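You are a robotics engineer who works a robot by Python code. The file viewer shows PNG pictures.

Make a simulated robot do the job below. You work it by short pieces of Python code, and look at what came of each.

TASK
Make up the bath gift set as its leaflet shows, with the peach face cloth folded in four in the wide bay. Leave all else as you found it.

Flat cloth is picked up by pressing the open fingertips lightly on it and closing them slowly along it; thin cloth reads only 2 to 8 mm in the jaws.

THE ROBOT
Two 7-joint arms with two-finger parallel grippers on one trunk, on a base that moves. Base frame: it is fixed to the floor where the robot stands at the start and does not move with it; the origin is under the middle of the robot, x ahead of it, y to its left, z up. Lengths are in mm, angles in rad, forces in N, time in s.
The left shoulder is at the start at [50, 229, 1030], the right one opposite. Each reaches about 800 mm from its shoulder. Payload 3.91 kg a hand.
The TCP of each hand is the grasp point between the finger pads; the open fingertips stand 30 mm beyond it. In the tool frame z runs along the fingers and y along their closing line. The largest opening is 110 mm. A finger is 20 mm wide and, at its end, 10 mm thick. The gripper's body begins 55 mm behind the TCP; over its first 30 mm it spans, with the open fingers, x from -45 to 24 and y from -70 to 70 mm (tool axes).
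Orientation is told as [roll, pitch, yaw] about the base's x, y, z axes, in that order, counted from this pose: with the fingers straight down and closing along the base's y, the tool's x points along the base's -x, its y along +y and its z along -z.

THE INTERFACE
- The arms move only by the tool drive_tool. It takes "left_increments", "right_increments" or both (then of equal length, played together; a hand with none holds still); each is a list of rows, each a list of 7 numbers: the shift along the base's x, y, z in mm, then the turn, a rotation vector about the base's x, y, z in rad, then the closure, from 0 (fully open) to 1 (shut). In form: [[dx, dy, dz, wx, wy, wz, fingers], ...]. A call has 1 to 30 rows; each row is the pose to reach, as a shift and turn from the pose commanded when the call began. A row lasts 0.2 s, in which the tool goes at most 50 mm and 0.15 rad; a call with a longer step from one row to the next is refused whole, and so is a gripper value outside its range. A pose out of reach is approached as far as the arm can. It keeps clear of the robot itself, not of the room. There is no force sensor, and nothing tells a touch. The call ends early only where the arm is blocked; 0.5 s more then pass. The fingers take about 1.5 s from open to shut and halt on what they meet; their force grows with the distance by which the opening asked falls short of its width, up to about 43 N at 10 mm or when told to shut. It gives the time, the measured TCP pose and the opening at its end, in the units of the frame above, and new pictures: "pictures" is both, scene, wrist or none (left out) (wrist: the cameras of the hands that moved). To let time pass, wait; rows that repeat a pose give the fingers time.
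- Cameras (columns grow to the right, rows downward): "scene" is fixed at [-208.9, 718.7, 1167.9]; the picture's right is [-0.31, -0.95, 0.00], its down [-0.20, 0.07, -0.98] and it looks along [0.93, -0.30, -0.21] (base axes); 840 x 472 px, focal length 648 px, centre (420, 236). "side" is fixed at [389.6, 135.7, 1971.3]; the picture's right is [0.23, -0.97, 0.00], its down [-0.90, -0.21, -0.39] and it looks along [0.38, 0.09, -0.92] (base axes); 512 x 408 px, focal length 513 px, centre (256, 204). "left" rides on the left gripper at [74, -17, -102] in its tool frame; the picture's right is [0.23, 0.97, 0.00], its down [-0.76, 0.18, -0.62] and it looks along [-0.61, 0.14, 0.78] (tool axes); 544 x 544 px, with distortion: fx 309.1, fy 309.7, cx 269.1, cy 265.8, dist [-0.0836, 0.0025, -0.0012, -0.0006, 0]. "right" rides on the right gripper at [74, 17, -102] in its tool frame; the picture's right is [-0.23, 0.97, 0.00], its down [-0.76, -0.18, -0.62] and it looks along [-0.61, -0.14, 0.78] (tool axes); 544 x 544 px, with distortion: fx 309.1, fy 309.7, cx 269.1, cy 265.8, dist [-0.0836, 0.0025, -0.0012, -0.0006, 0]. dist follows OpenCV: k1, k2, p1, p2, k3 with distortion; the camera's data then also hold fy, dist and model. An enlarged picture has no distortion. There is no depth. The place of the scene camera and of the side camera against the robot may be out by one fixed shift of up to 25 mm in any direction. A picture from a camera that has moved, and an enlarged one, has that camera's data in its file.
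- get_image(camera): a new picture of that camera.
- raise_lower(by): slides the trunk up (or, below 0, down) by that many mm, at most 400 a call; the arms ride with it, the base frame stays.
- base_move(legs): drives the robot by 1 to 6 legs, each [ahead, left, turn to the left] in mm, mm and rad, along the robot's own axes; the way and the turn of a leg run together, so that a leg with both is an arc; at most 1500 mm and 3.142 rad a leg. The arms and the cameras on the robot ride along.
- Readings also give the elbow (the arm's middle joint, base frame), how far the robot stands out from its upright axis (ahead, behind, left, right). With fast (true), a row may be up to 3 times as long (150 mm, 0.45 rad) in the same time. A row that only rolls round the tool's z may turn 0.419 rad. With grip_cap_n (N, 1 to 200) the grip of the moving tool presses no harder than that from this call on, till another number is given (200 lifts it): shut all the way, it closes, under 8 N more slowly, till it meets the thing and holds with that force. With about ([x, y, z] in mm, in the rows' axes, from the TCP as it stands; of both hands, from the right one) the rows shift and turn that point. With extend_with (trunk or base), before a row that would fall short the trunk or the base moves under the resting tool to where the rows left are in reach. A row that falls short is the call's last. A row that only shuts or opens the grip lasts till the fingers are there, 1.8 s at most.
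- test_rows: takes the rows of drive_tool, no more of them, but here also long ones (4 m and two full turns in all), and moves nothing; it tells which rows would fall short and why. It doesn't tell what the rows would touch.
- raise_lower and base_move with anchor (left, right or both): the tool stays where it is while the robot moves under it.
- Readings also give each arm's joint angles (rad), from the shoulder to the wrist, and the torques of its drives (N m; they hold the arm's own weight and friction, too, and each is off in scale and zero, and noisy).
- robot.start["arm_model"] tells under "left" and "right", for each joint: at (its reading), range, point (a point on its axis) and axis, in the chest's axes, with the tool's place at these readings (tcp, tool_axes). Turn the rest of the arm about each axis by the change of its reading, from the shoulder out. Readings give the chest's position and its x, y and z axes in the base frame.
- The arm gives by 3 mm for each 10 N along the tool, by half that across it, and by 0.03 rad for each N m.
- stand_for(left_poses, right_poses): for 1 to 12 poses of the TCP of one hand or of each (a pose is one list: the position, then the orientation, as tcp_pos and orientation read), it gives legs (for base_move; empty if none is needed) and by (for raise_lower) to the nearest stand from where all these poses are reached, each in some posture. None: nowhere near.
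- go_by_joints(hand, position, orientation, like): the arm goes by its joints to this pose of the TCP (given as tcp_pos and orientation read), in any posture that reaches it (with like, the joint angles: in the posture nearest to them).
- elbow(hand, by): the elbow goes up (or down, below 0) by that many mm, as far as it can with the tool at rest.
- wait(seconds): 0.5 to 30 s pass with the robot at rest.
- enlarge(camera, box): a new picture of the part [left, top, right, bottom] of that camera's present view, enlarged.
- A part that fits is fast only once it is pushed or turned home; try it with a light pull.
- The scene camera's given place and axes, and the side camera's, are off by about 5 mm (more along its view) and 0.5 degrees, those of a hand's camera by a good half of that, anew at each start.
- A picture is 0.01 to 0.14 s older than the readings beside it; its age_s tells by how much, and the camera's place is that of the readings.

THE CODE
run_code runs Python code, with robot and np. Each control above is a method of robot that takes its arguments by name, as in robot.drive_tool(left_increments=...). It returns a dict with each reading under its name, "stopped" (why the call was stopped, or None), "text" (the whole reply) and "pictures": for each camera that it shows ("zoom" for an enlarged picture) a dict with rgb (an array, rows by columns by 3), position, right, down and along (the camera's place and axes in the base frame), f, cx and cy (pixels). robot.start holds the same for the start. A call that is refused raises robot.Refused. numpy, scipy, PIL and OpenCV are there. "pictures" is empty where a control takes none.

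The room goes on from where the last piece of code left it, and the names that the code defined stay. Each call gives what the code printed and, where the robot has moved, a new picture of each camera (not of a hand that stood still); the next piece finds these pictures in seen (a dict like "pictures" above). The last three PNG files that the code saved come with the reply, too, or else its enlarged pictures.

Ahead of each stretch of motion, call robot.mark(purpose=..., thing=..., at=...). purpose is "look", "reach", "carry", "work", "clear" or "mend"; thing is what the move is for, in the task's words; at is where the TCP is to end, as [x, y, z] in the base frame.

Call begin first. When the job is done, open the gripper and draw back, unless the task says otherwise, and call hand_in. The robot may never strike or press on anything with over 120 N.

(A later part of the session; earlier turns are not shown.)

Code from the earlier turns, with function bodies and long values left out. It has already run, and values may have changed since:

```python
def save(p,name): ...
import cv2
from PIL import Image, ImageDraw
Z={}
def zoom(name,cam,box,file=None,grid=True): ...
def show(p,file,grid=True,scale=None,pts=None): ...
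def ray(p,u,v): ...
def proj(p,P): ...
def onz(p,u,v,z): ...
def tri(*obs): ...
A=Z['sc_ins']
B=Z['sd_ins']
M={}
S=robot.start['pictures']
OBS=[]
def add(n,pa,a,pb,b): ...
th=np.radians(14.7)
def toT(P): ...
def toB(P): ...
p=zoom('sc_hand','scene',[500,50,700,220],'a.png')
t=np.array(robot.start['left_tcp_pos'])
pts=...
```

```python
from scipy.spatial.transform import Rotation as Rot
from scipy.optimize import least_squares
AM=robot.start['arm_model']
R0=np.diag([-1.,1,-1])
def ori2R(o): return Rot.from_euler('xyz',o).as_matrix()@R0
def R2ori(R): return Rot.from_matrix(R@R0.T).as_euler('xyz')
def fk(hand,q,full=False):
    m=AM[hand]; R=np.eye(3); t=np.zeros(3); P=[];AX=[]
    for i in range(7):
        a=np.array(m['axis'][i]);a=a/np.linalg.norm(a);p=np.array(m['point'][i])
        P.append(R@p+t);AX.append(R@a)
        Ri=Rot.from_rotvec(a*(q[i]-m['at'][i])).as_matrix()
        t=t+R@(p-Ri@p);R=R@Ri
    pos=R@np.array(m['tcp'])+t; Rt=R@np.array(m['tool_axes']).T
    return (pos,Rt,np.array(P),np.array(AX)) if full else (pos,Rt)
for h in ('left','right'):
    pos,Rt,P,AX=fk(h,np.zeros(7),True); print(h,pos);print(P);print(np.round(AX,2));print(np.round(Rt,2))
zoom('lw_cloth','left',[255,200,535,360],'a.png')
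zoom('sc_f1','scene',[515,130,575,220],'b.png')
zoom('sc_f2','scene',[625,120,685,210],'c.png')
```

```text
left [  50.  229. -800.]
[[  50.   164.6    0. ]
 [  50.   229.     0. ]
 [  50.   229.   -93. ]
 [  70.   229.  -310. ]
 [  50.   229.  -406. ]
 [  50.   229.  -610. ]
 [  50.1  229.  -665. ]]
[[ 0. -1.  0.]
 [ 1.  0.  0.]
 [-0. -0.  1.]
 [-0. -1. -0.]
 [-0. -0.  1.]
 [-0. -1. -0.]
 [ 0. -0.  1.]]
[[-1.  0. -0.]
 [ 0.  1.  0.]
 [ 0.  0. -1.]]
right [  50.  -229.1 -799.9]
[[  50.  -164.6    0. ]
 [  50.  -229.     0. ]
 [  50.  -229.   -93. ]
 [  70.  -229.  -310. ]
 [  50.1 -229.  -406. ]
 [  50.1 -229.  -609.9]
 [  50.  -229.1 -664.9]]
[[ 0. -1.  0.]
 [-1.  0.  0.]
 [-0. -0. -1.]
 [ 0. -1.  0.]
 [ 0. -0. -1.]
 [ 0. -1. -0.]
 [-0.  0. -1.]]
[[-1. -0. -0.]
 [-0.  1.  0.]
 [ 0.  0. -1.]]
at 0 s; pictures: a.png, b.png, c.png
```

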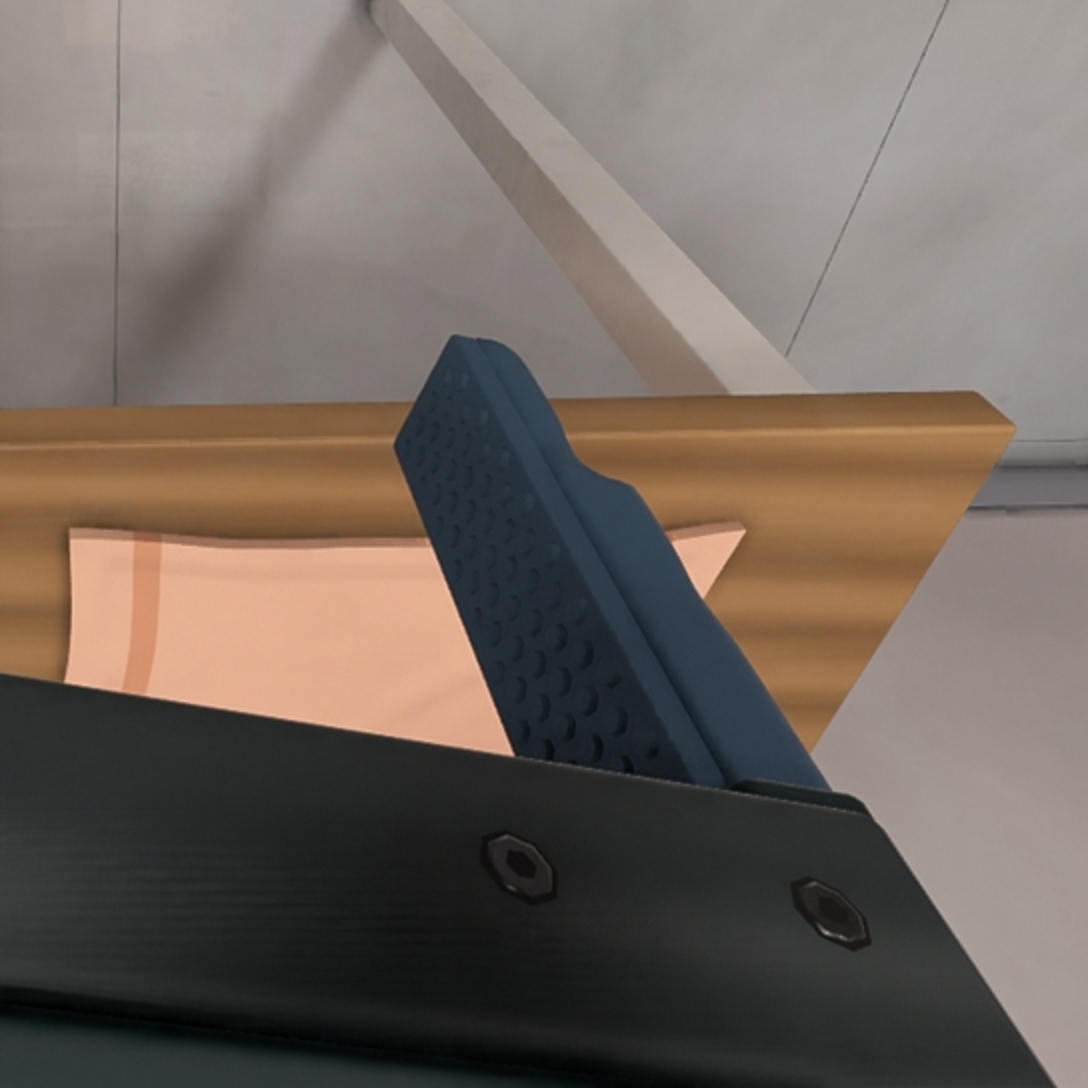

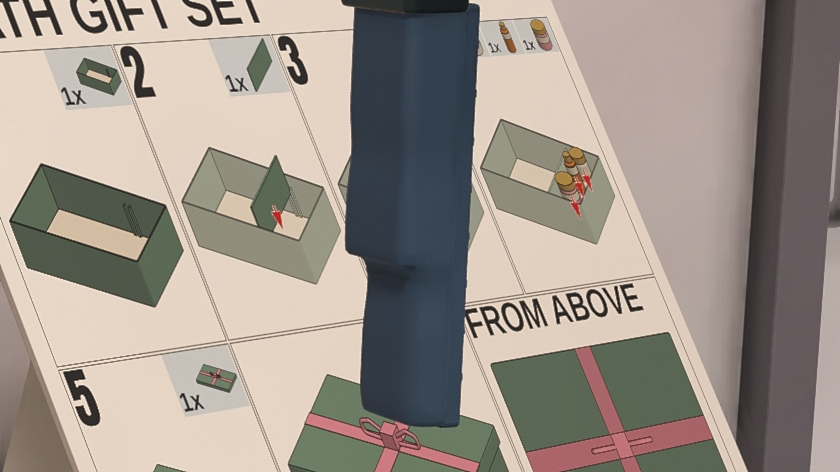

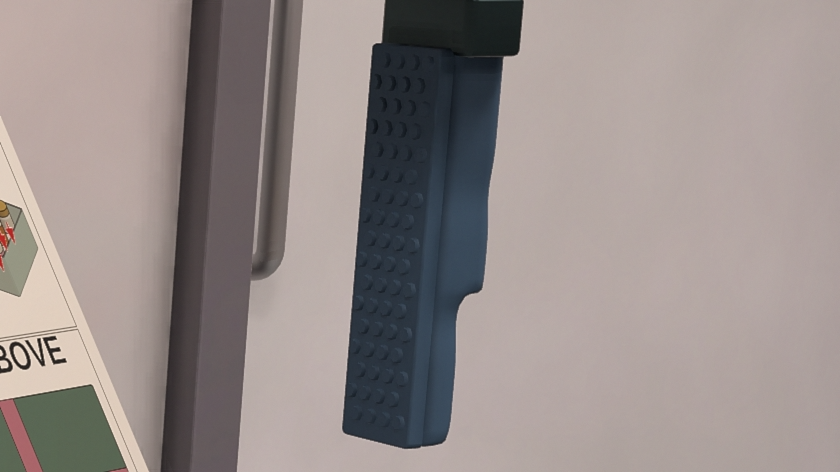

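```python
CAMOF={}
def camname(k):
    return CAMOF.get(k) or {'sc':'scene','sd':'side','lw':'left','rw':'right'}[k[:2]]
PO=[]   # (point, picture, u, v, sigma_px)
for n,pa,a,pb,b in OBS:
    PO.append((n,pa,a[0],a[1],1.5)); PO.append((n,pb,b[0],b[1],1.0))
Z['sc_0']=S['scene'];Z['sd_0']=S['side']
PO+= [('tab FL','lw_cloth',508,214,1.5),('cl FL','lw_cloth',373,265,1.5),('cl FR','lw_cloth',35,268,1.5)]
zoom('sc_tab','scene',[120,390,265,472],'a.png')
KN=[]  # known points: (xyz, picture,u,v,sigma)
Rl=ori2R(robot.start['left_orientation']);tl=np.array(robot.start['left_tcp_pos'])
KN+=[(tl+Rl@np.array([-10,-55,30]),'sc_f2',343,433,4),(tl+Rl@np.array([10,-55,30]),'sc_f2',405,448,4),(tl+Rl@np.array([10,55,30]),'sc_f1',459,426,4)]
for k in KN: print(proj(Z[k[1]],k[0]),k[2:4])
for q in ([10,55,30],[-10,55,30]): print(2*proj(Z['lw_cloth'],tl+Rl@np.array(q)))
p=zoom('lw_f','left',[90,140,210,260],'b.png')
show(p,'b.png',pts=[tl+Rl@np.array(q) for q in ([10,-55,30],[-10,-55,30],[10,-65,30],[10,-65,0],[10,-70,0])])
p=zoom('lw_f2','left',[340,200,460,320],'c.png')
show(p,'c.png',pts=[tl+Rl@np.array(q) for q in ([10,55,30],[-10,55,30],[10,65,30],[10,65,0],[10,70,0])])
```

```text
[321.1 508.4] (343, 433)
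[385.6 526.5] (405, 448)
[456.2 509.2] (459, 426)
[457.5 329.6]
[396.5 444.9]
at 0 s; pictures: a.png, b.png, c.png
```

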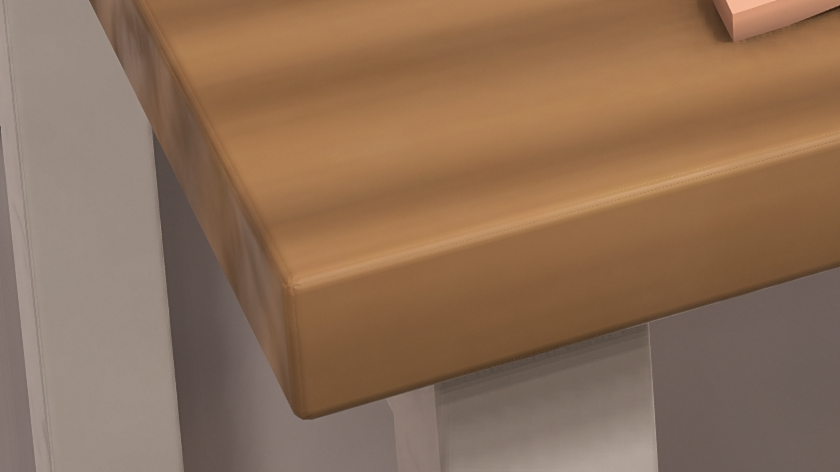

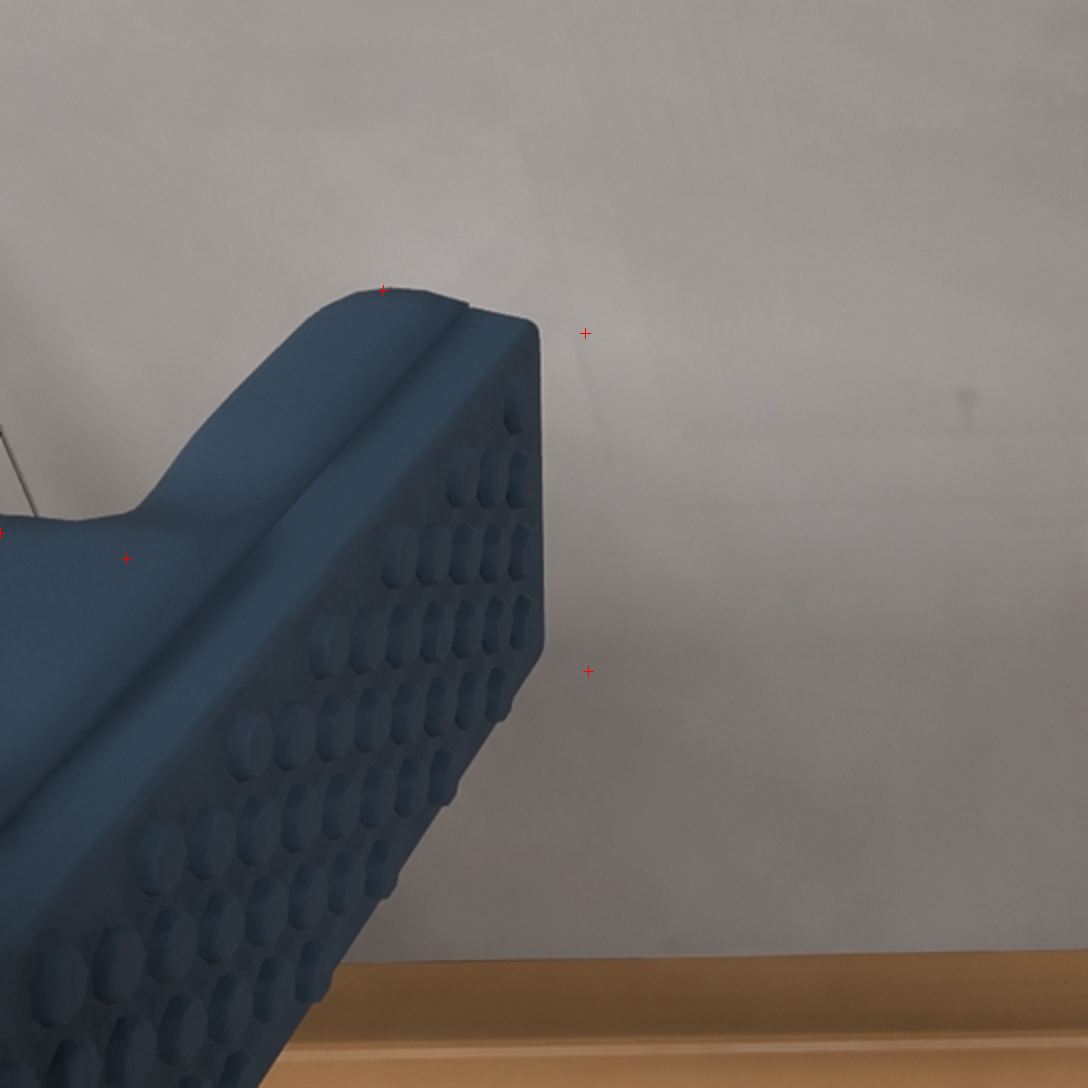

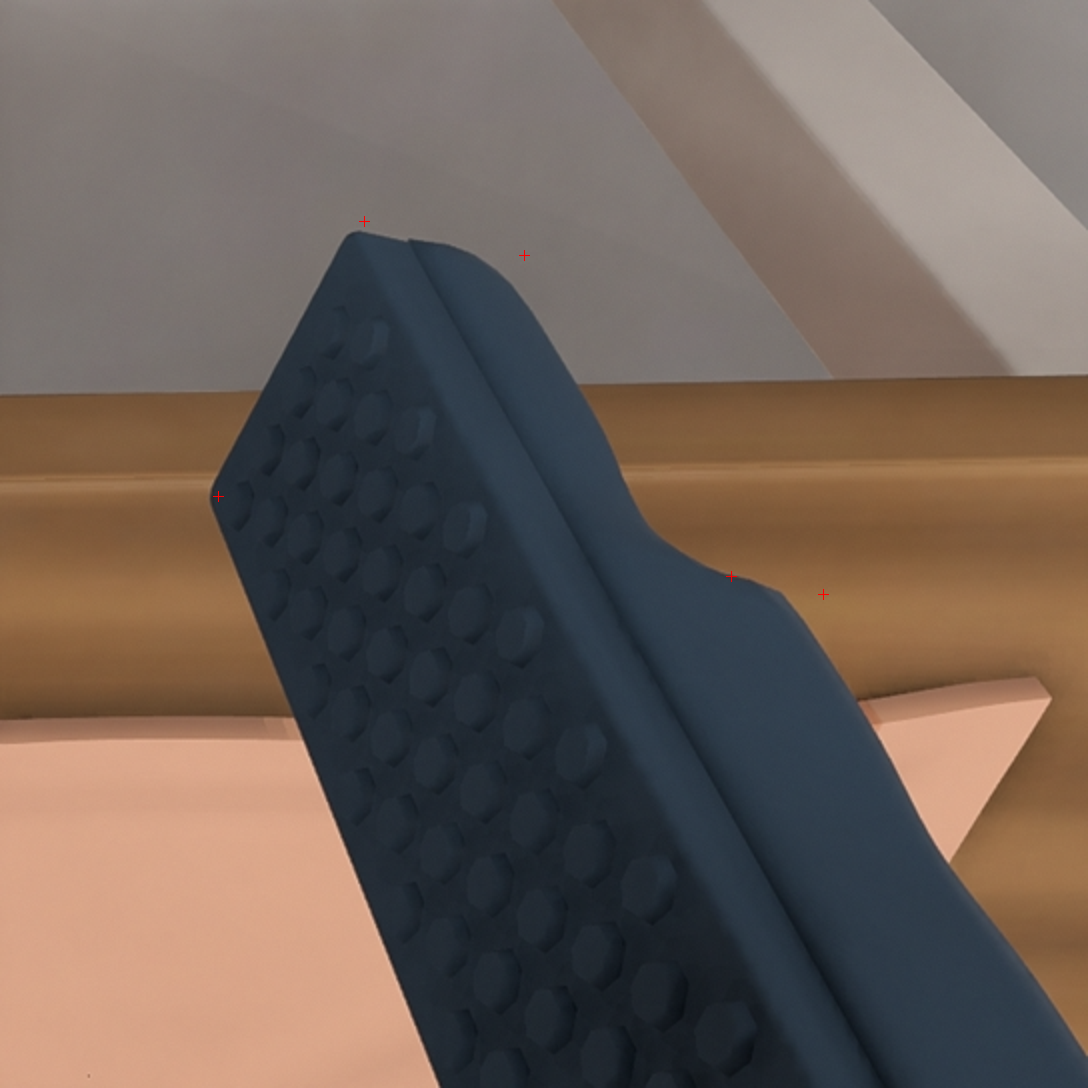

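```python
PO+=[('tab FL','sc_tab',292,285,3),('cl FL','sc_tab',733,12,2.5)]
for q,pic,u,v in [([10,-55.7,30],'lw_f',540,320),([-10,-55.7,30],'lw_f',545,655),([10,55.7,30],'lw_f2',352,230),([-10,55.7,30],'lw_f2',209,497)]:
    KN.append((tl+Rl@np.array(q),pic,u/2,v/2,4))
CAL={c:np.zeros(6) for c in ('scene','side','left','right')}
POSE={}   # picture -> pose group for reading noise
def cor(p,cam,c=None,extra=None):
    c=CAL[cam] if c is None else c
    A=np.array([p['right'],p['down'],p['along']],float).T
    U,_,Vt=np.linalg.svd(A);A=U@Vt
    q=dict(p)
    if cam in('scene','side'):
        q['position']=p['position']+c[:3]
    else: q['position']=p['position']+A@c[:3]
    A=A@Rot.from_rotvec(c[3:]*1e-3).as_matrix()
    if extra is not None:
        q['position']=q['position']+extra[:3]; A=Rot.from_rotvec(extra[3:]*1e-3).as_matrix()@A
    q['right'],q['down'],q['along']=A.T
    return q
def C(k): return cor(Z[k],camname(k),extra=PX.get(POSE.get(k)))
PX={}
FLAT=[['box FL','box BL','box BR','box FR'],['ins BL','ins BR','ins FL','ins FR','hole far','hole mid','hole near'],['lid FL','lid FR','lid BR'],['cl BL','cl BR','cl FL','cl FR'],['box FL bot','ins FL bot','ins FR bot','lid FL bot','tab FL'],['div far top','div near top']]
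M['tab FL']=np.array([400.9,772.6,843])
def BA(verbose=True):
    names=sorted({o[0] for o in PO}); cams=list(CAL); grp=sorted(set(POSE.values()))
    x0=np.concatenate([CAL[c] for c in cams]+[np.zeros(3)]+[np.zeros(6) for g in grp]+[M[n] for n in names])
    o1=27;o2=27+6*len(grp)
    pics={o[1] for o in PO}|{o[1] for o in KN}
    def res(x):
        cc={c:x[6*i:6*i+6] for i,c in enumerate(cams)}; sh=x[24:27]
        gx={g:x[o1+6*i:o1+6*i+6] for i,g in enumerate(grp)}
        P={n:x[o2+3*i:o2+3*i+3] for i,n in enumerate(names)}
        Q={k:cor(Z[k],camname(k),cc[camname(k)],gx.get(POSE.get(k))) for k in pics}
        r=[]
        for n,k,u,v,s in PO: r+=list((proj(Q[k],P[n])-(u,v))/s)
        for X,k,u,v,s in KN: r+=list((proj(Q[k],X)-(u,v))/s)
        for c in('scene','side'): r+=list((cc[c][:3]-sh)/4)+list(cc[c][3:]/6)
        for c in('left','right'): r+=list(cc[c][:3]/2)+list(cc[c][3:]/4)
        r+=list(sh/15)
        for g in grp: r+=list(gx[g][:3]/0.7)+list(gx[g][3:]/1.5)
        for F in FLAT:
            z=np.array([P[n][2] for n in F if n in P]); r+=list((z-z.mean())/0.6)
        return np.array(r)
    s=least_squares(res,x0,loss='soft_l1',f_scale=2,x_scale='jac'); x=s.x
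    for i,c in enumerate(cams): CAL[c]=x[6*i:6*i+6]
    for i,g in enumerate(grp): PX[g]=x[o1+6*i:o1+6*i+6]
    for i,n in enumerate(names): M[n]=x[o2+3*i:o2+3*i+3]
    r=res(x)
    if verbose:
        for c in cams: print(c,CAL[c])
        for g in grp: print(g,PX[g])
        for i,o in enumerate(PO+KN):
            if np.abs(r[2*i:2*i+2]).max()>2: print('big',o[0],o[1],r[2*i:2*i+2])
BA()
for n in M: print(f'{n:14s}',M[n],toT(M[n]))
```

```text
scene [ 10.2  -3.1 -14.4  -5.4   2.2  -3.9]
side [ 13.6  -1.2 -20.9   3.1   1.    0.8]
left [ 1.4  0.   0.5 -0.5  0.4 -4.8]
right [ 0.  0. -0. -0.  0. -0.]
ins BL         [872.6 207.5 843.4] [896.7 -20.8 843.4]
ins BR         [894.1 124.3 843.6] [ 896.4 -106.6  843.6]
ins FL         [700.5 161.3 843.6] [718.5 -21.7 843.6]
ins FR         [723.3  79.  843.3] [ 719.6 -107.1  843.3]
ins FL bot     [700.9 160.9 819.6] [718.8 -22.2 819.6]
ins FR bot     [723.1  78.7 819.3] [ 719.4 -107.3  819.3]
hole far       [851.1 157.4 843.5] [863.1 -63.7 843.5]
hole mid       [801.8 144.2 843.6] [812.2 -64.  843.6]
hole near      [746.6 129.3 843.5] [755.  -64.4 843.5]
div far top    [855.5  34.4 896.8] [ 836.2 -183.8  896.8]
div near top   [683.8 -11.5 896.8] [ 658.5 -184.7  896.8]
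div near bot   [683.6 -11.3 825.3] [ 658.3 -184.4  825.3]
box FL         [864.5 781.5 904. ] [1034.5  536.6  904. ]
box BL         [1042.   826.6  903.8] [1217.6  535.1  903.8]
box BR         [1109.6  560.9  904. ] [1215.6  261.   904. ]
box FR         [931.9 515.4 903.9] [1032.2  262.   903.9]
box FL bot     [863.6 781.2 820. ] [1033.5  536.5  820. ]
rib L          [1081.5  659.7  878.7] [1213.5  363.6  878.7]
rib R          [1084.2  648.3  879. ] [1213.2  352.   879. ]
bottle top     [853.2 586.8 894.8] [974.2 351.1 894.8]
lid FL         [698.6 410.3 840.6] [779.9 219.6 840.6]
lid FR         [746.3 223.  840.8] [778.4  26.3 840.8]
lid BR         [1020.1  292.9  840.5] [1061.1   24.5  840.5]
lid FL bot     [698.  410.1 819.9] [779.2 219.5 819.9]
knot top       [859.3 351.3 860.5] [920.4 121.7 860.5]
rib front      [721.7 316.4 840.8] [778.4 122.9 840.8]
rib back       [997.  385.7 841.3] [1062.3  120.1  841.3]
rib left       [835.3 445.7 841.5] [921.  219.1 841.5]
rib right      [883.2 257.1 841. ] [919.6  24.5 841. ]
white top      [1121.3  364.1  869. ] [1177.    67.7  869. ]
pink top       [868.8 514.5 875.1] [970.9 277.2 875.1]
cl BL          [771.8 755.1 825.9] [938.1 534.6 825.9]
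cl BR          [841.9 482.7 826. ] [936.8 253.2 826. ]
cl FR          [566.  416.3 826.3] [653.2 259.1 826.3]
cl FL          [495.8 689.7 826. ] [654.6 541.3 826. ]
tab FL         [427.7 767.2 819.3] [608.3 633.5 819.3]
at 0 s; pictures: none, as the robot has not moved
```

```python
for n,a,b in [('leaf TL',(444,127),(270,77)),('leaf BL',(497,265),(280,196)),('leaf TR',(566,121),(464,46))]:
    X,e=tri((C('sc_0'),*a),(C('sd_0'),*b)); print(n,toT(X),e)
RZ=lambda a:Rot.from_euler('z',a).as_matrix()
def RT(yaw=0,fwd=0,left=0):
    """tool rotation in base frame; yaw (deg) about vertical in table axes, then fingers tilted fwd (+X) and left (+Y), deg"""
    return RZ(th)@Rot.from_rotvec(np.radians([left,-fwd,0])).as_matrix()@RZ(np.radians(yaw))@R0
rng=np.random.default_rng(0)
def ik(hand,Pc,Rc,q0=None,n=6):
    m=AM[hand];lo,hi=np.array(m['range']).T;best=None
    for k in range(n):
        qi=np.array(m['at'] if q0 is None else q0) if k==0 else lo+(hi-lo)*rng.uniform(.15,.85,7)
        def f(q):
            p,R=fk(hand,q); return np.r_[p-Pc,300*Rot.from_matrix(R@Rc.T).as_rotvec(),0.3*(q-qi)]
        s=least_squares(f,np.clip(qi,lo+.06,hi-.06),bounds=(lo+.05,hi-.05),max_nfev=60); e=np.linalg.norm(s.fun[:6])
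        if best is None or e<best[0]: best=(e,s.x)
        if e<0.5: break
    return best
def chk(hand,stand,PT,R,q0=None,n=6):
    X,Y,hd,z=stand; Rb=RZ(th+np.radians(hd)); c=toB([X,Y,z])
    e,q=ik(hand,Rb.T@(toB(PT)-c),Rb.T@R,q0,n); P=fk(hand,q,True)[2]
    return e,q,toT(c+Rb@P[3])
q=None
for st,PT,R in [((330,190,-60,1030),(747,-184,950),RT(0)),((330,190,-60,1030),(747,-184,905),RT(0)),((420,190,-60,1030),(900,200,1000),RT(0)),((420,190,-60,1030),(1125,358,1000),RT(0)),((420,190,-60,1030),(1125,358,905),RT(0)),((420,190,-60,1030),(810,-64,860),RT(-90)),((420,190,-60,1030),(1124,309,960),RT(-90)),((420,190,-60,1030),(1124,309,860),RT(-90)),((420,190,-60,1030),(1177,68,885),RT(0)),((420,190,-60,1030),(1177,309,950),RT(0))]:
    e,q,el=chk('left',st,PT,R,q); print(PT,round(e,1),np.degrees(q).round(),el)
```

```text
leaf TL [1081.8  -21.3 1084.6] [0.1, 0.1]
leaf BL [929.5 -45.2 826.1] [0.8, 0.8]
leaf TR [1149.7 -434.6 1085.6] [1.1, 1.1]
(747, -184, 950) 0.0 [ 124.   26. -125.   78.  124.  -80.  100.] [ 781.2  112.2 1179.6]
(747, -184, 905) 0.0 [ 120.   27. -127.   81.  121.  -75.  101.] [ 787.3  106.1 1163.1]
(900, 200, 1000) 0.0 [ 152.  -20.  109.  127. -145.  -67.  -25.] [ 637.9   92.8 1291. ]
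(1125, 358, 1000) 0.0 [ 148.   30.   99.   72. -152.  -75.  -28.] [ 861.4  225.7 1248.4]
(1125, 358, 905) 0.0 [ 143.   35.  106.   79. -149.  -62.  -31.] [ 885.5  227.5 1221.6]
(810, -64, 860) 0.0 [  64.   46.  -53.  114. -100.  112. -150.] [931.6 188.  940.4]
(1124, 309, 960) 0.0 [  70.  105.  -54.   79.   92. -107.  -54.] [ 879.4  460.5 1062.5]
(1124, 309, 860) 0.0 [ 68. 108. -73.  83.  97. -87. -54.] [ 870.6  470.2 1064.2]
(1177, 68, 885) 0.0 [  87.   64.  -73.   50.   80. -100.   45.] [ 954.   264.  1027.5]
(1177, 309, 950) 0.0 [  92.   93.  -68.   61.   78. -111.   26.] [ 914.1  413.2 1037.8]
at 0 s; pictures: none, as the robot has not moved
```

```python
ST=dict(robot.start)
def upd(r):
    for k,v in r.items():
        if k not in('pictures',): ST[k]=v
    return r
def pose(h): return toT(np.array(ST[h+'_tcp_pos'],float)),ori2R(ST[h+'_orientation'])
def info(r=None):
    if r is not None and r.get('stopped'): print('STOPPED',r['stopped'])
    x,y,hd=ST['robot x, y, heading']; print('t',ST['clock'],'base T',toT([x,y,0])[:2],round(np.degrees(hd-th),1),'chest z',ST['chest position'][2],'out',ST['stands out'])
    for h in('left','right'):
        P,R=pose(h); Rl=RZ(-th)@R
        print(h,P,'z',np.round(Rl[:,2],3).tolist(),'yaw %.2f'%np.degrees(np.arctan2(-Rl[0,1],Rl[1,1])),'gap',ST[h+'_finger_gap'],'q',np.degrees(ST[h+'_joint angles']).round(),'elb',toT(ST[h+'_elbow']))
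def leg(X,Y,hd):
    x,y,h=ST['robot x, y, heading']; t=toB([X,Y,0]); d=(RZ(-h)@(t-np.array([x,y,0])))[:2]; a=th+np.radians(hd)-h
    if abs(a)<1e-4: return [float(d[0]),float(d[1]),0.]
    V=np.array([[np.sin(a),-(1-np.cos(a))],[1-np.cos(a),np.sin(a)]])/a; v=np.linalg.solve(V,d)
    return [float(v[0]),float(v[1]),float(a)]
def mark(purpose,thing,PT): robot.mark(purpose=purpose,thing=thing,at=[round(float(v),1) for v in toB(PT)])
mark('reach','divider',[747,-184,910])
L=leg(330,190,-60);print(L)
r=upd(robot.base_move(legs=[L]));info(r)
```

```text
[151.23752690807413, 362.6700694311546, -0.7856341511534312]
t 3.6 base T [335.  197.1] -58.8 chest z 1030.1 out [405.0, 295.0, 552.0, 320.0]
left [ 814.2   83.5 1074.2] z [0.001, -0.001, -1.0] yaw -58.65 gap 110.0 q [ -1. 125.  24. 107. 130. -97.  28.] elb [ 781.7  377.8 1214. ]
right [ 532.6  -97.4 1085.6] z [-0.001, 0.0, -1.0] yaw -58.87 gap 109.9 q [114.   9. -72.  90. -65. 111. -91.] elb [ 285.4 -220.2 1161. ]
at 4 s; pictures: scene, right, left, side
```

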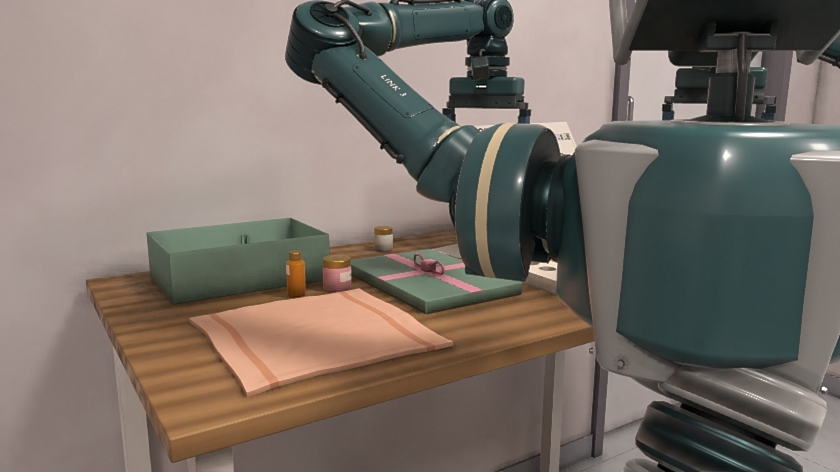

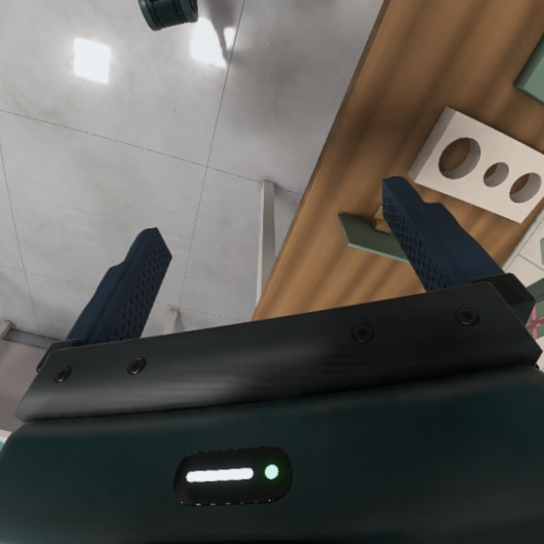

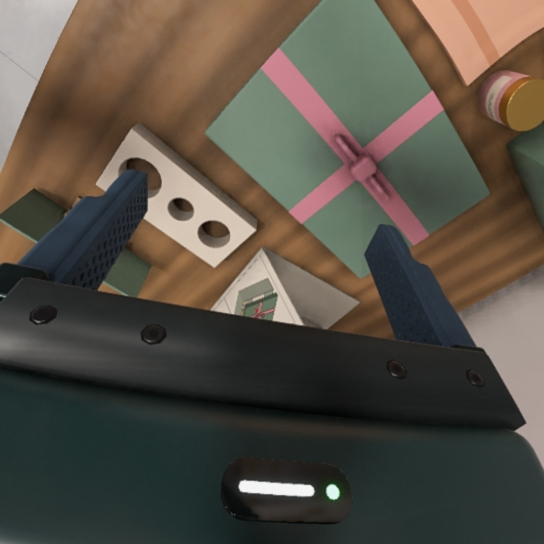

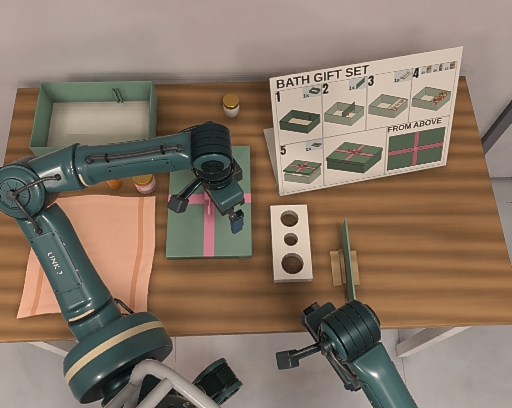

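```python
zoom('lw1_ins','left',[85,105,275,295],'a.png');POSE['lw1_ins']='L1'
zoom('lw1_lid','left',[200,0,544,344],'b.png');POSE['lw1_lid']='L1'
zoom('rw1_ins','right',[330,80,544,294],'c.png');POSE['rw1_ins']='R1'
names=[n for n in M]
for k,f in (('lw1_ins','a.png'),('lw1_lid','b.png'),('rw1_ins','c.png')): show(C(k),f,pts=[M[n] for n in names])
X,e=tri((cor(seen['side'],'side'),218,381),(cor(seen['right'],'right'),168,12));print('knee',toT(X),e)
```

```text
knee [ 497.4   26.9 1199.6] [53.4, 53.4]
at 4 s; pictures: a.png, b.png, c.png
```

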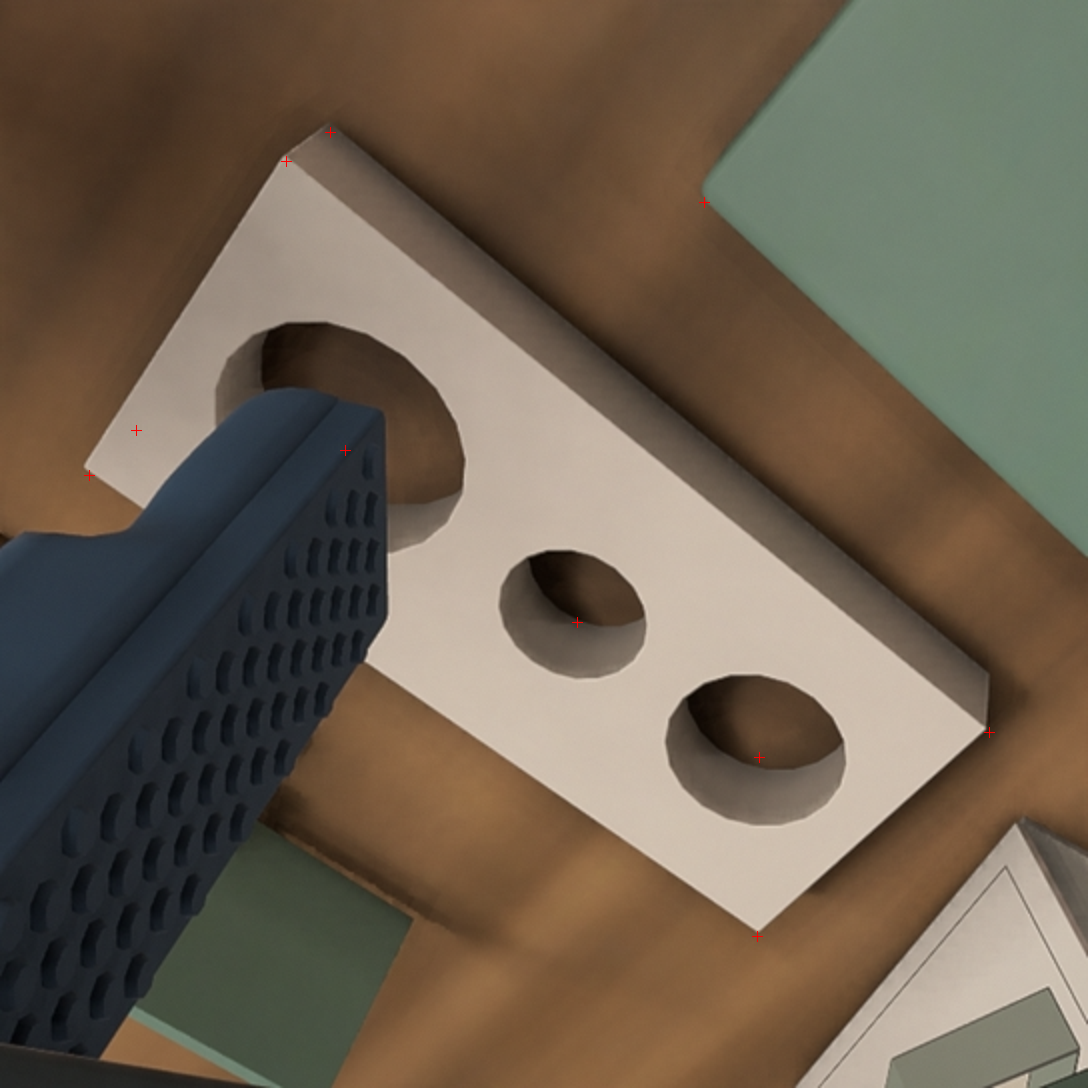

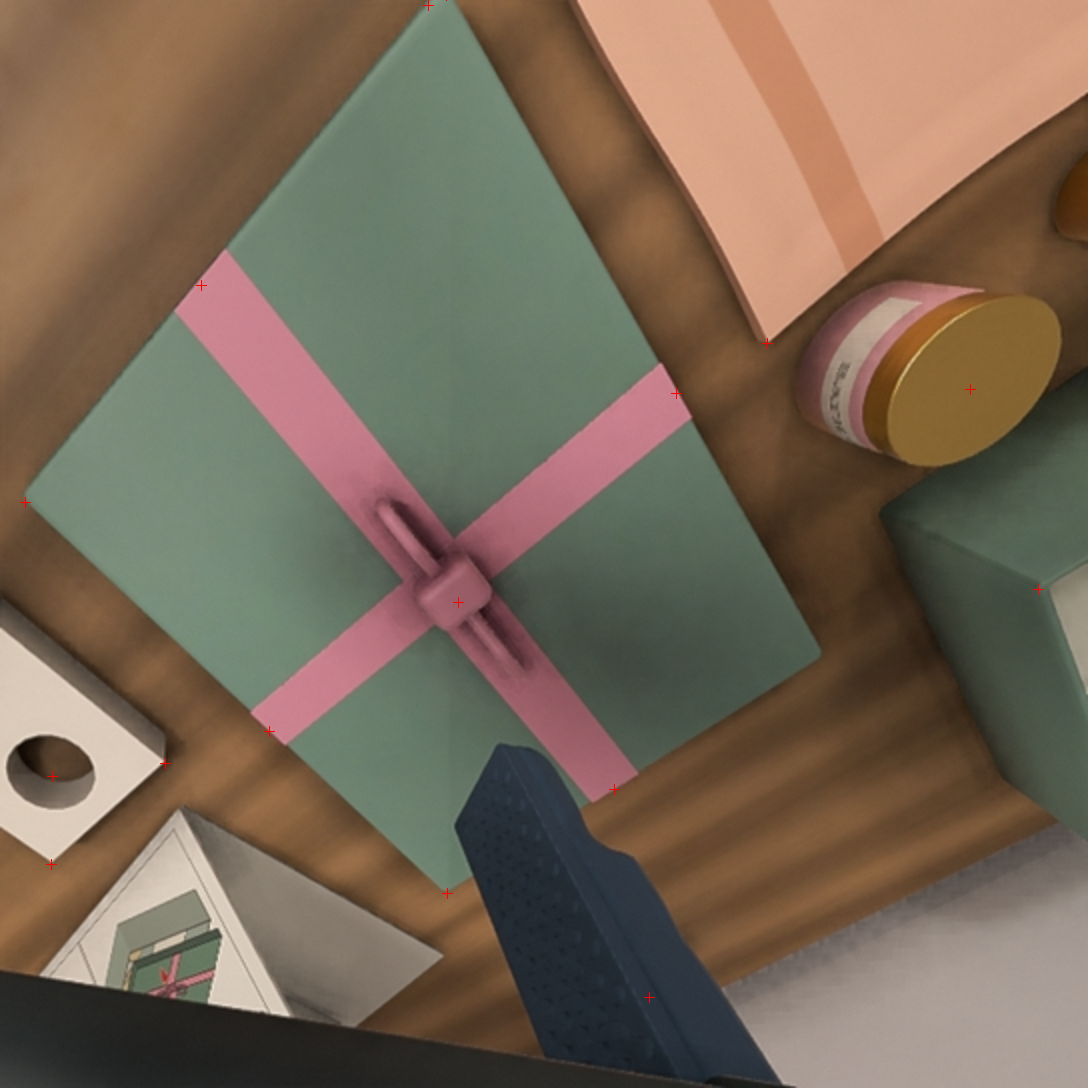

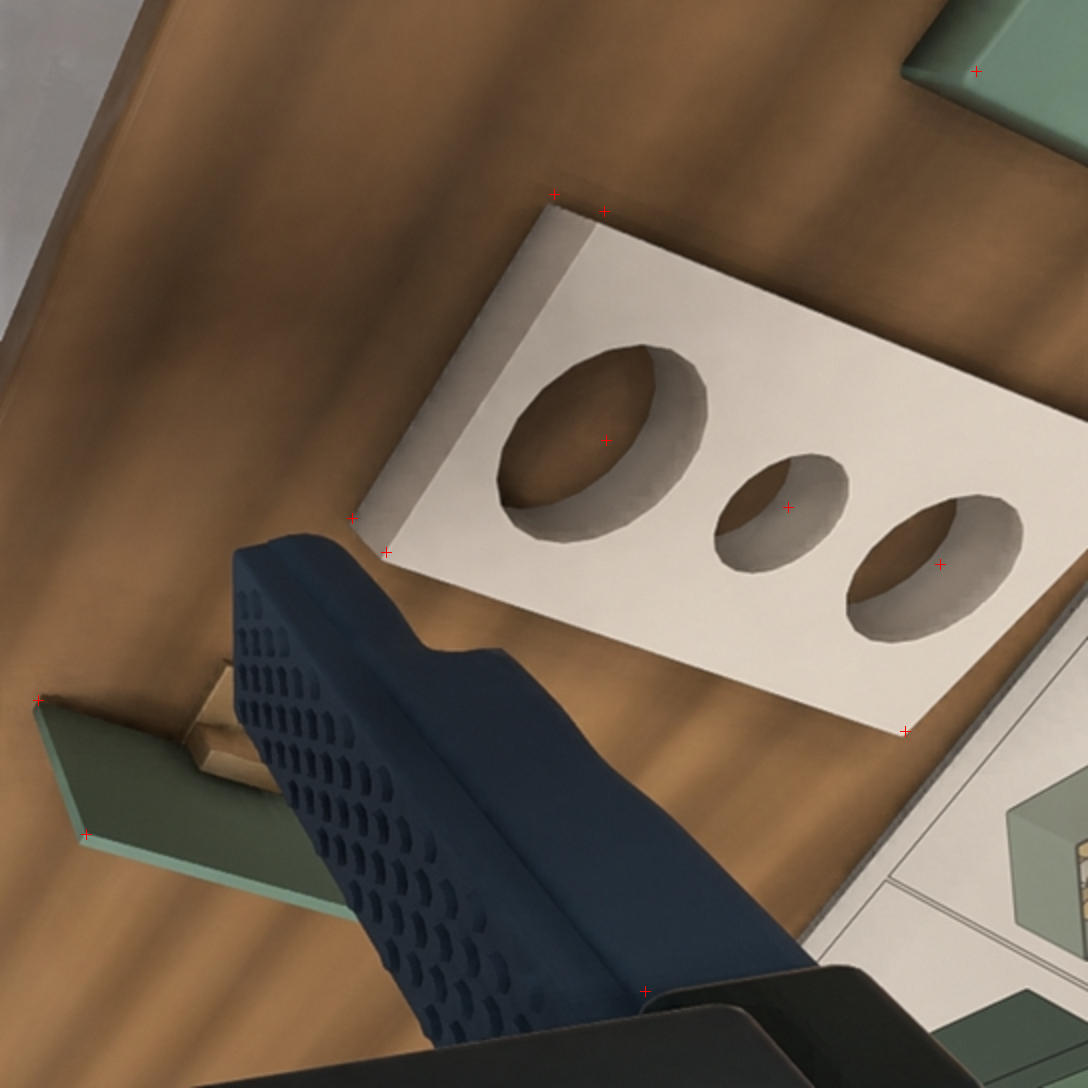

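```python
def obs(k,L,s=1.0,sc=2):
    for n,u,v in L: PO.append((n,k,u/sc,v/sc,s))
def show(p,file,grid=True,scale=None,pts=None,lines=None):
    im=np.asarray(p['rgb']).astype(np.uint8)
    if scale is None: scale=2 if im.shape[1]<600 else 1
    I=Image.fromarray(im).resize((im.shape[1]*scale,im.shape[0]*scale),Image.BICUBIC); d=ImageDraw.Draw(I)
    for q in (pts if pts is not None else []):
        if (np.array(q)-p['position'])@p['along']<5: continue
        u,v=proj(p,q)*scale
        d.line([u-5,v,u+5,v],fill=(255,0,0)); d.line([u,v-5,u,v+5],fill=(255,0,0))
    for L in (lines or []):
        d.line([tuple(proj(p,q)*scale) for q in L],fill=(0,255,255))
    I.save(file)
obs('lw1_ins',[('ins FL',283,156),('ins FL bot',329,124),('ins FR',84,467),('ins BL',987,727),('ins BR',758,931),('hole mid',574,615),('hole far',757,751),('lid FR',701,194)])
obs('lw1_lid',[('rib front',202,280),('rib left',678,391),('rib right',269,728),('rib back',615,788),('cl BR',768,341),('pink top',972,381),('box FR',1039,584),('knot top',458,596),('lid BR',447,892)],1.3)
obs('rw1_ins',[('ins FL',598,222),('ins FL bot',551,203),('ins FR',384,560),('ins FR bot',350,526),('ins BR',903,737),('hole mid',783,513),('hole far',937,567),('hole near',606,444),('div near top',83,839),('div near bot',35,707)])
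BA()
for n in M: print(f'{n:14s}',toT(M[n]))
def circ(k,pts,z,sc=2):
    P=np.array([toT(onz(C(k),u/sc,v/sc,z))[:2] for u,v in pts])
    s=least_squares(lambda x:np.linalg.norm(P-x[:2],axis=1)-x[2],[*P.mean(0),20]); return s.x[:2],2*s.x[2],np.abs(s.fun).max()
zt=M['hole mid'][2]
print('far',circ('sd_ins',[(224,171),(356,172),(288,110),(291,233)],zt))
print('mid',circ('sd_ins',[(248,322),(351,322),(298,274),(301,371)],zt))
print('near',circ('sd_ins',[(230,498),(393,498),(309,420),(314,577)],zt))
print('pink',circ('sd_jar',[(269,606),(400,602),(338,548),(330,662)],M['pink top'][2]))
print('white',circ('sd_jar',[(850,130),(950,128),(901,87),(899,172)],M['white top'][2]))
print('bottle cap',circ('sd_jar',[(92,579),(147,577),(121,554),(118,602)],M['bottle top'][2]))
```

```text
scene [ 10.2  -3.4 -14.6  -5.2   1.8  -3.9]
side [ 12.5  -0.8 -22.2   3.8   0.9   0.5]
left [ 1.3 -0.   0.6 -0.7  1.2 -5.5]
right [ 0.2 -1.3 -0.6  2.7  0.2  0.4]
L1 [ 0.2 -0.2  0.  -0.3 -0.2  0. ]
R1 [-0.1  0.1 -0.   0.3  0.1 -0. ]
ins BL         [895.9 -20.  843.9]
ins BR         [ 895.9 -105.6  844. ]
ins FL         [718.1 -21.4 843.9]
ins FR         [ 719.  -106.2  843.9]
ins FL bot     [718.4 -21.4 820. ]
ins FR bot     [ 719.  -106.6  819.8]
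hole far       [862.1 -62.5 844. ]
hole mid       [811.2 -63.1 844. ]
hole near      [754.3 -63.  844.2]
div far top    [ 835.5 -182.7  897.2]
div near top   [ 657.8 -183.5  897.1]
div near bot   [ 657.8 -183.5  825.8]
box FL         [1033.3  536.8  904.4]
box BL         [1216.3  535.4  904.2]
box BR         [1214.4  261.6  904.4]
box FR         [1031.   262.6  904.3]
box FL bot     [1032.4  536.7  820.5]
rib L          [1212.2  364.1  879.1]
rib R          [1211.9  352.5  879.5]
bottle top     [973.1 351.5 895.2]
lid FL         [779.1 220.1 841.1]
lid FR         [777.6  26.9 841.4]
lid BR         [1060.2   25.3  841.1]
lid FL bot     [778.5 220.  820.3]
knot top       [919.2 122.6 861. ]
rib front      [777.7 123.6 841.2]
rib back       [1061.3  120.8  841.9]
rib left       [920.5 219.6 841.9]
rib right      [918.8  25.3 841.5]
white top      [1175.8   68.5  869.5]
pink top       [969.3 278.  875.7]
cl BL          [937.1 534.8 826.3]
cl BR          [936.2 253.5 826.4]
cl FR          [652.6 259.4 826.7]
cl FL          [654.  541.4 826.4]
tab FL         [607.7 633.4 819.7]
far (array([862.4, -63. ]), np.float64(42.04946387441657), np.float64(0.0346580664690741))
mid (array([811.5, -63.1]), np.float64(32.15228645773654), np.float64(0.02844914292859002))
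near (array([754.5, -63.6]), np.float64(49.96863443831084), np.float64(0.006803935407273087))
pink (array([969.6, 277.5]), np.float64(47.27192752074902), np.float64(0.3042564103733554))
white (array([1175.7,   68.5]), np.float64(39.680429849681424), np.float64(0.149542681929141))
bottle cap (array([972.7, 351.2]), np.float64(19.616311849470097), np.float64(0.0790020087982839))
at 4 s; pictures: none, as the robot has not moved
```

```python
from scipy.spatial.transform import Slerp
GRIP={'left':0.,'right':0.}
CMD={}
def gapc(mm): return float(np.clip(1-mm/110,0,1))
def W(P=None,R=None,g=None,v=200,t=None): return dict(P=P,R=R,g=g,v=v,t=t)
def plan(h,wps,start=None,sm=0.3,n=None):
    P,R=start if start is not None else pose(h); g=GRIP[h]; dt=0.01
    Ps=[np.array(P,float)];Qs=[Rot.from_matrix(R).as_quat()];Gs=[g]
    for w in wps:
        P2=P if w['P'] is None else np.array(w['P'],float); R2=R if w['R'] is None else w['R']; g2=g if w['g'] is None else w['g']
        rv=Rot.from_matrix(R2@R.T).as_rotvec()
        T=max(np.linalg.norm(P2-P)/w['v'],np.linalg.norm(rv)/0.68,w['t'] or 0,0.02); k=int(np.ceil(T/dt))
        s=np.arange(1,k+1)/k
        Ps+=list(P+np.outer(s,P2-P)); Gs+=list(g+s*(g2-g))
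        for q in (Rot.from_rotvec(np.outer(s,rv))*Rot.from_matrix(R)).as_quat(): Qs.append(q if q@Qs[-1]>0 else -q)
        P,R,g=P2,R2,g2
    A=np.c_[np.array(Ps),np.array(Qs),Gs]; m=max(int(sm/dt),1)
    A=np.r_[np.repeat(A[:1],m-1,0),A,np.repeat(A[-1:],m-1,0)]
    A=np.array([np.convolve(A[:,j],np.ones(m)/m,'valid') for j in range(8)]).T
    N=n or int(np.ceil((len(A)-1)*dt/0.2))
    idx=np.round(np.arange(1,N+1)/N*(len(A)-1)).astype(int)
    return [(a[:3],Rot.from_quat(a[3:7]).as_matrix(),float(np.clip(a[7],0,1))) for a in A[idx]]
def rows(path,start):
    P0,Rs=start
    return [[*map(float,toB(P-P0)),*map(float,Rot.from_matrix(R@Rs.T).as_rotvec()),g] for P,R,g in path]
def go(left=None,right=None,base='meas',test=False,sm=0.3,pictures=None,**kw):
    H={h:w for h,w in(('left',left),('right',right)) if w}
    st={h:(CMD[h] if base=='cmd' and h in CMD else pose(h)) for h in H}
    paths={h:plan(h,H[h],st[h],sm) for h in H}; N=max(len(p) for p in paths.values())
    paths={h:plan(h,H[h],st[h],sm,N) for h in H}
    if test:
        k=int(np.ceil(N/30)); sel=list(range(N-1,-1,-k))[::-1]
        r=robot.test_rows(**{h+'_increments':rows([paths[h][i] for i in sel],st[h]) for h in H}); print(N,'rows;',r['text']); return r
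    for i in range(0,N,30):
        a={h+'_increments':rows(paths[h][i:i+30],st[h]) for h in H}
        if pictures: a['pictures']=pictures
        r=upd(robot.drive_tool(**a,**kw))
        for h in H:
            e=paths[h][i:i+30][-1]; st[h]=CMD[h]=(e[0],e[1]); GRIP[h]=e[2]
        if r.get('stopped'):
            print(r['text']); 
            for h in H: CMD.pop(h,None)
            break
    info(r); return r
mark('reach','divider',[732,-183,902])
r=upd(robot.base_move(legs=[leg(420,190,-58.8)]));info(r)
Lp=[W([760,-150,1010],RT(-5),gapc(45)),W([732,-183.2,965],RT(0.3),gapc(40),v=150)]
Rp=[W([400,-250,1070])]
go(Lp,Rp,test=True)
```

```text
STOPPED stopped in leg 1: the robot was blocked; the commanded pose is now the measured one
t 6.8 base T [402.7 187.6] -58.6 chest z 1030.8 out [405.0, 295.0, 552.0, 320.0]
left [ 882.4   78.2 1073.7] z [0.0, 0.0, -1.0] yaw -58.76 gap 110.0 q [ -2. 125.  24. 107. 130. -97.  28.] elb [ 845.4  371.6 1213.8]
right [ 600.4 -103.3 1085. ] z [-0.001, 0.0, -1.0] yaw -58.87 gap 109.9 q [114.   9. -72.  89. -65. 111. -91.] elb [ 349.6 -227.4 1161.7]
11 rows; left hand would fall short: row 8, 9, 10, 11 (row 8: joint 1, 2 at its end (1 is at the shoulder); short by 10.0 mm and 0.035 rad; another posture of the arm reaches the last pose; with extend_with the robot looks for a place from which the rows are in reach)
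at 7 s; pictures: scene, right, left, side
```

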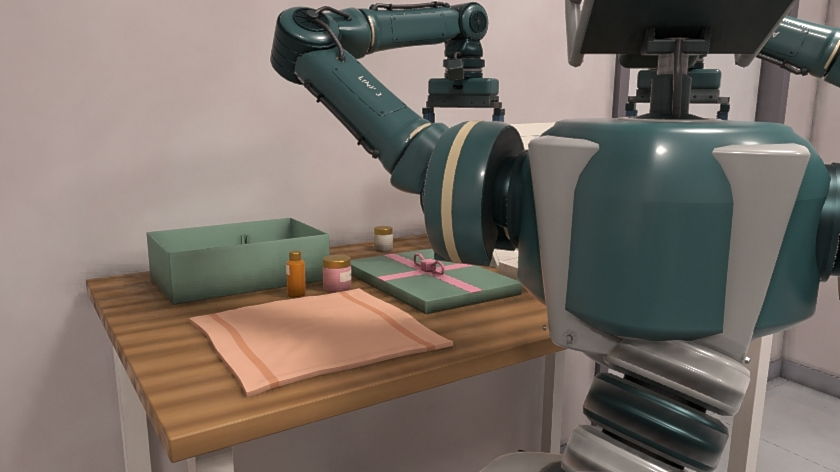

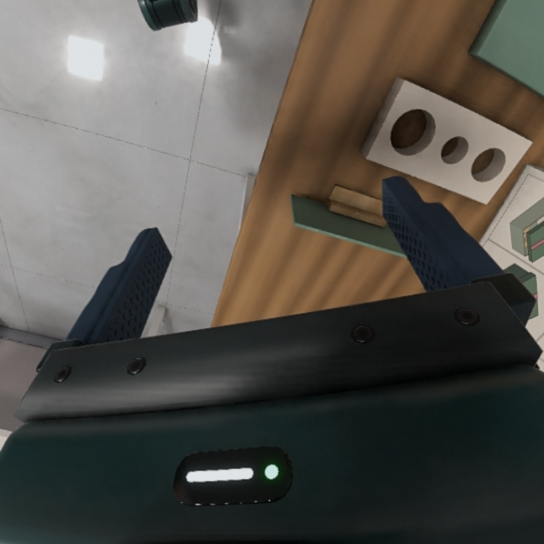

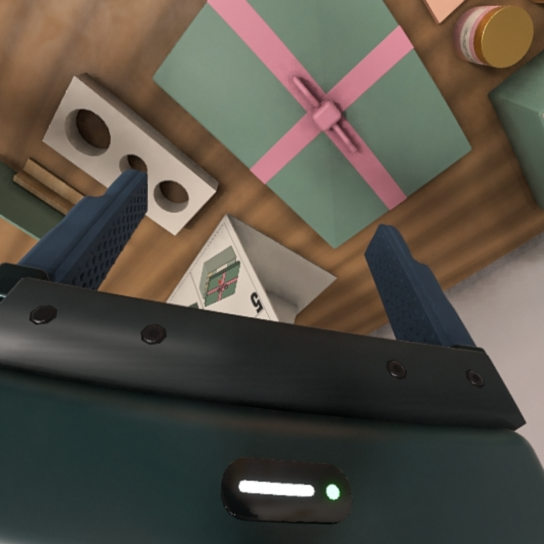

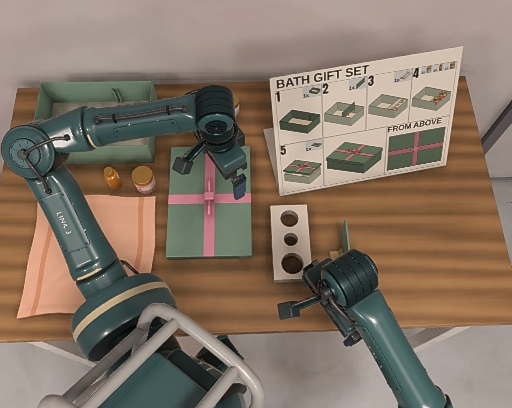

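```python
zoom('t1','scene',[440,270,800,472],'a.png')
zoom('t2','side',[110,270,290,408],'b.png')
p=zoom('t3','scene',[135,200,345,318])
a=p['rgb'].astype(float).mean(2);b=Z['sc_box']['rgb'].astype(float).mean(2)
print(cv2.phaseCorrelate(a,b))
zoom('t4','right',[100,0,260,160],'c.png')
```

```text
((-0.013229672987336016, 0.00027171148136062584), 0.9274612739628084)
at 7 s; pictures: a.png, b.png, c.png
```

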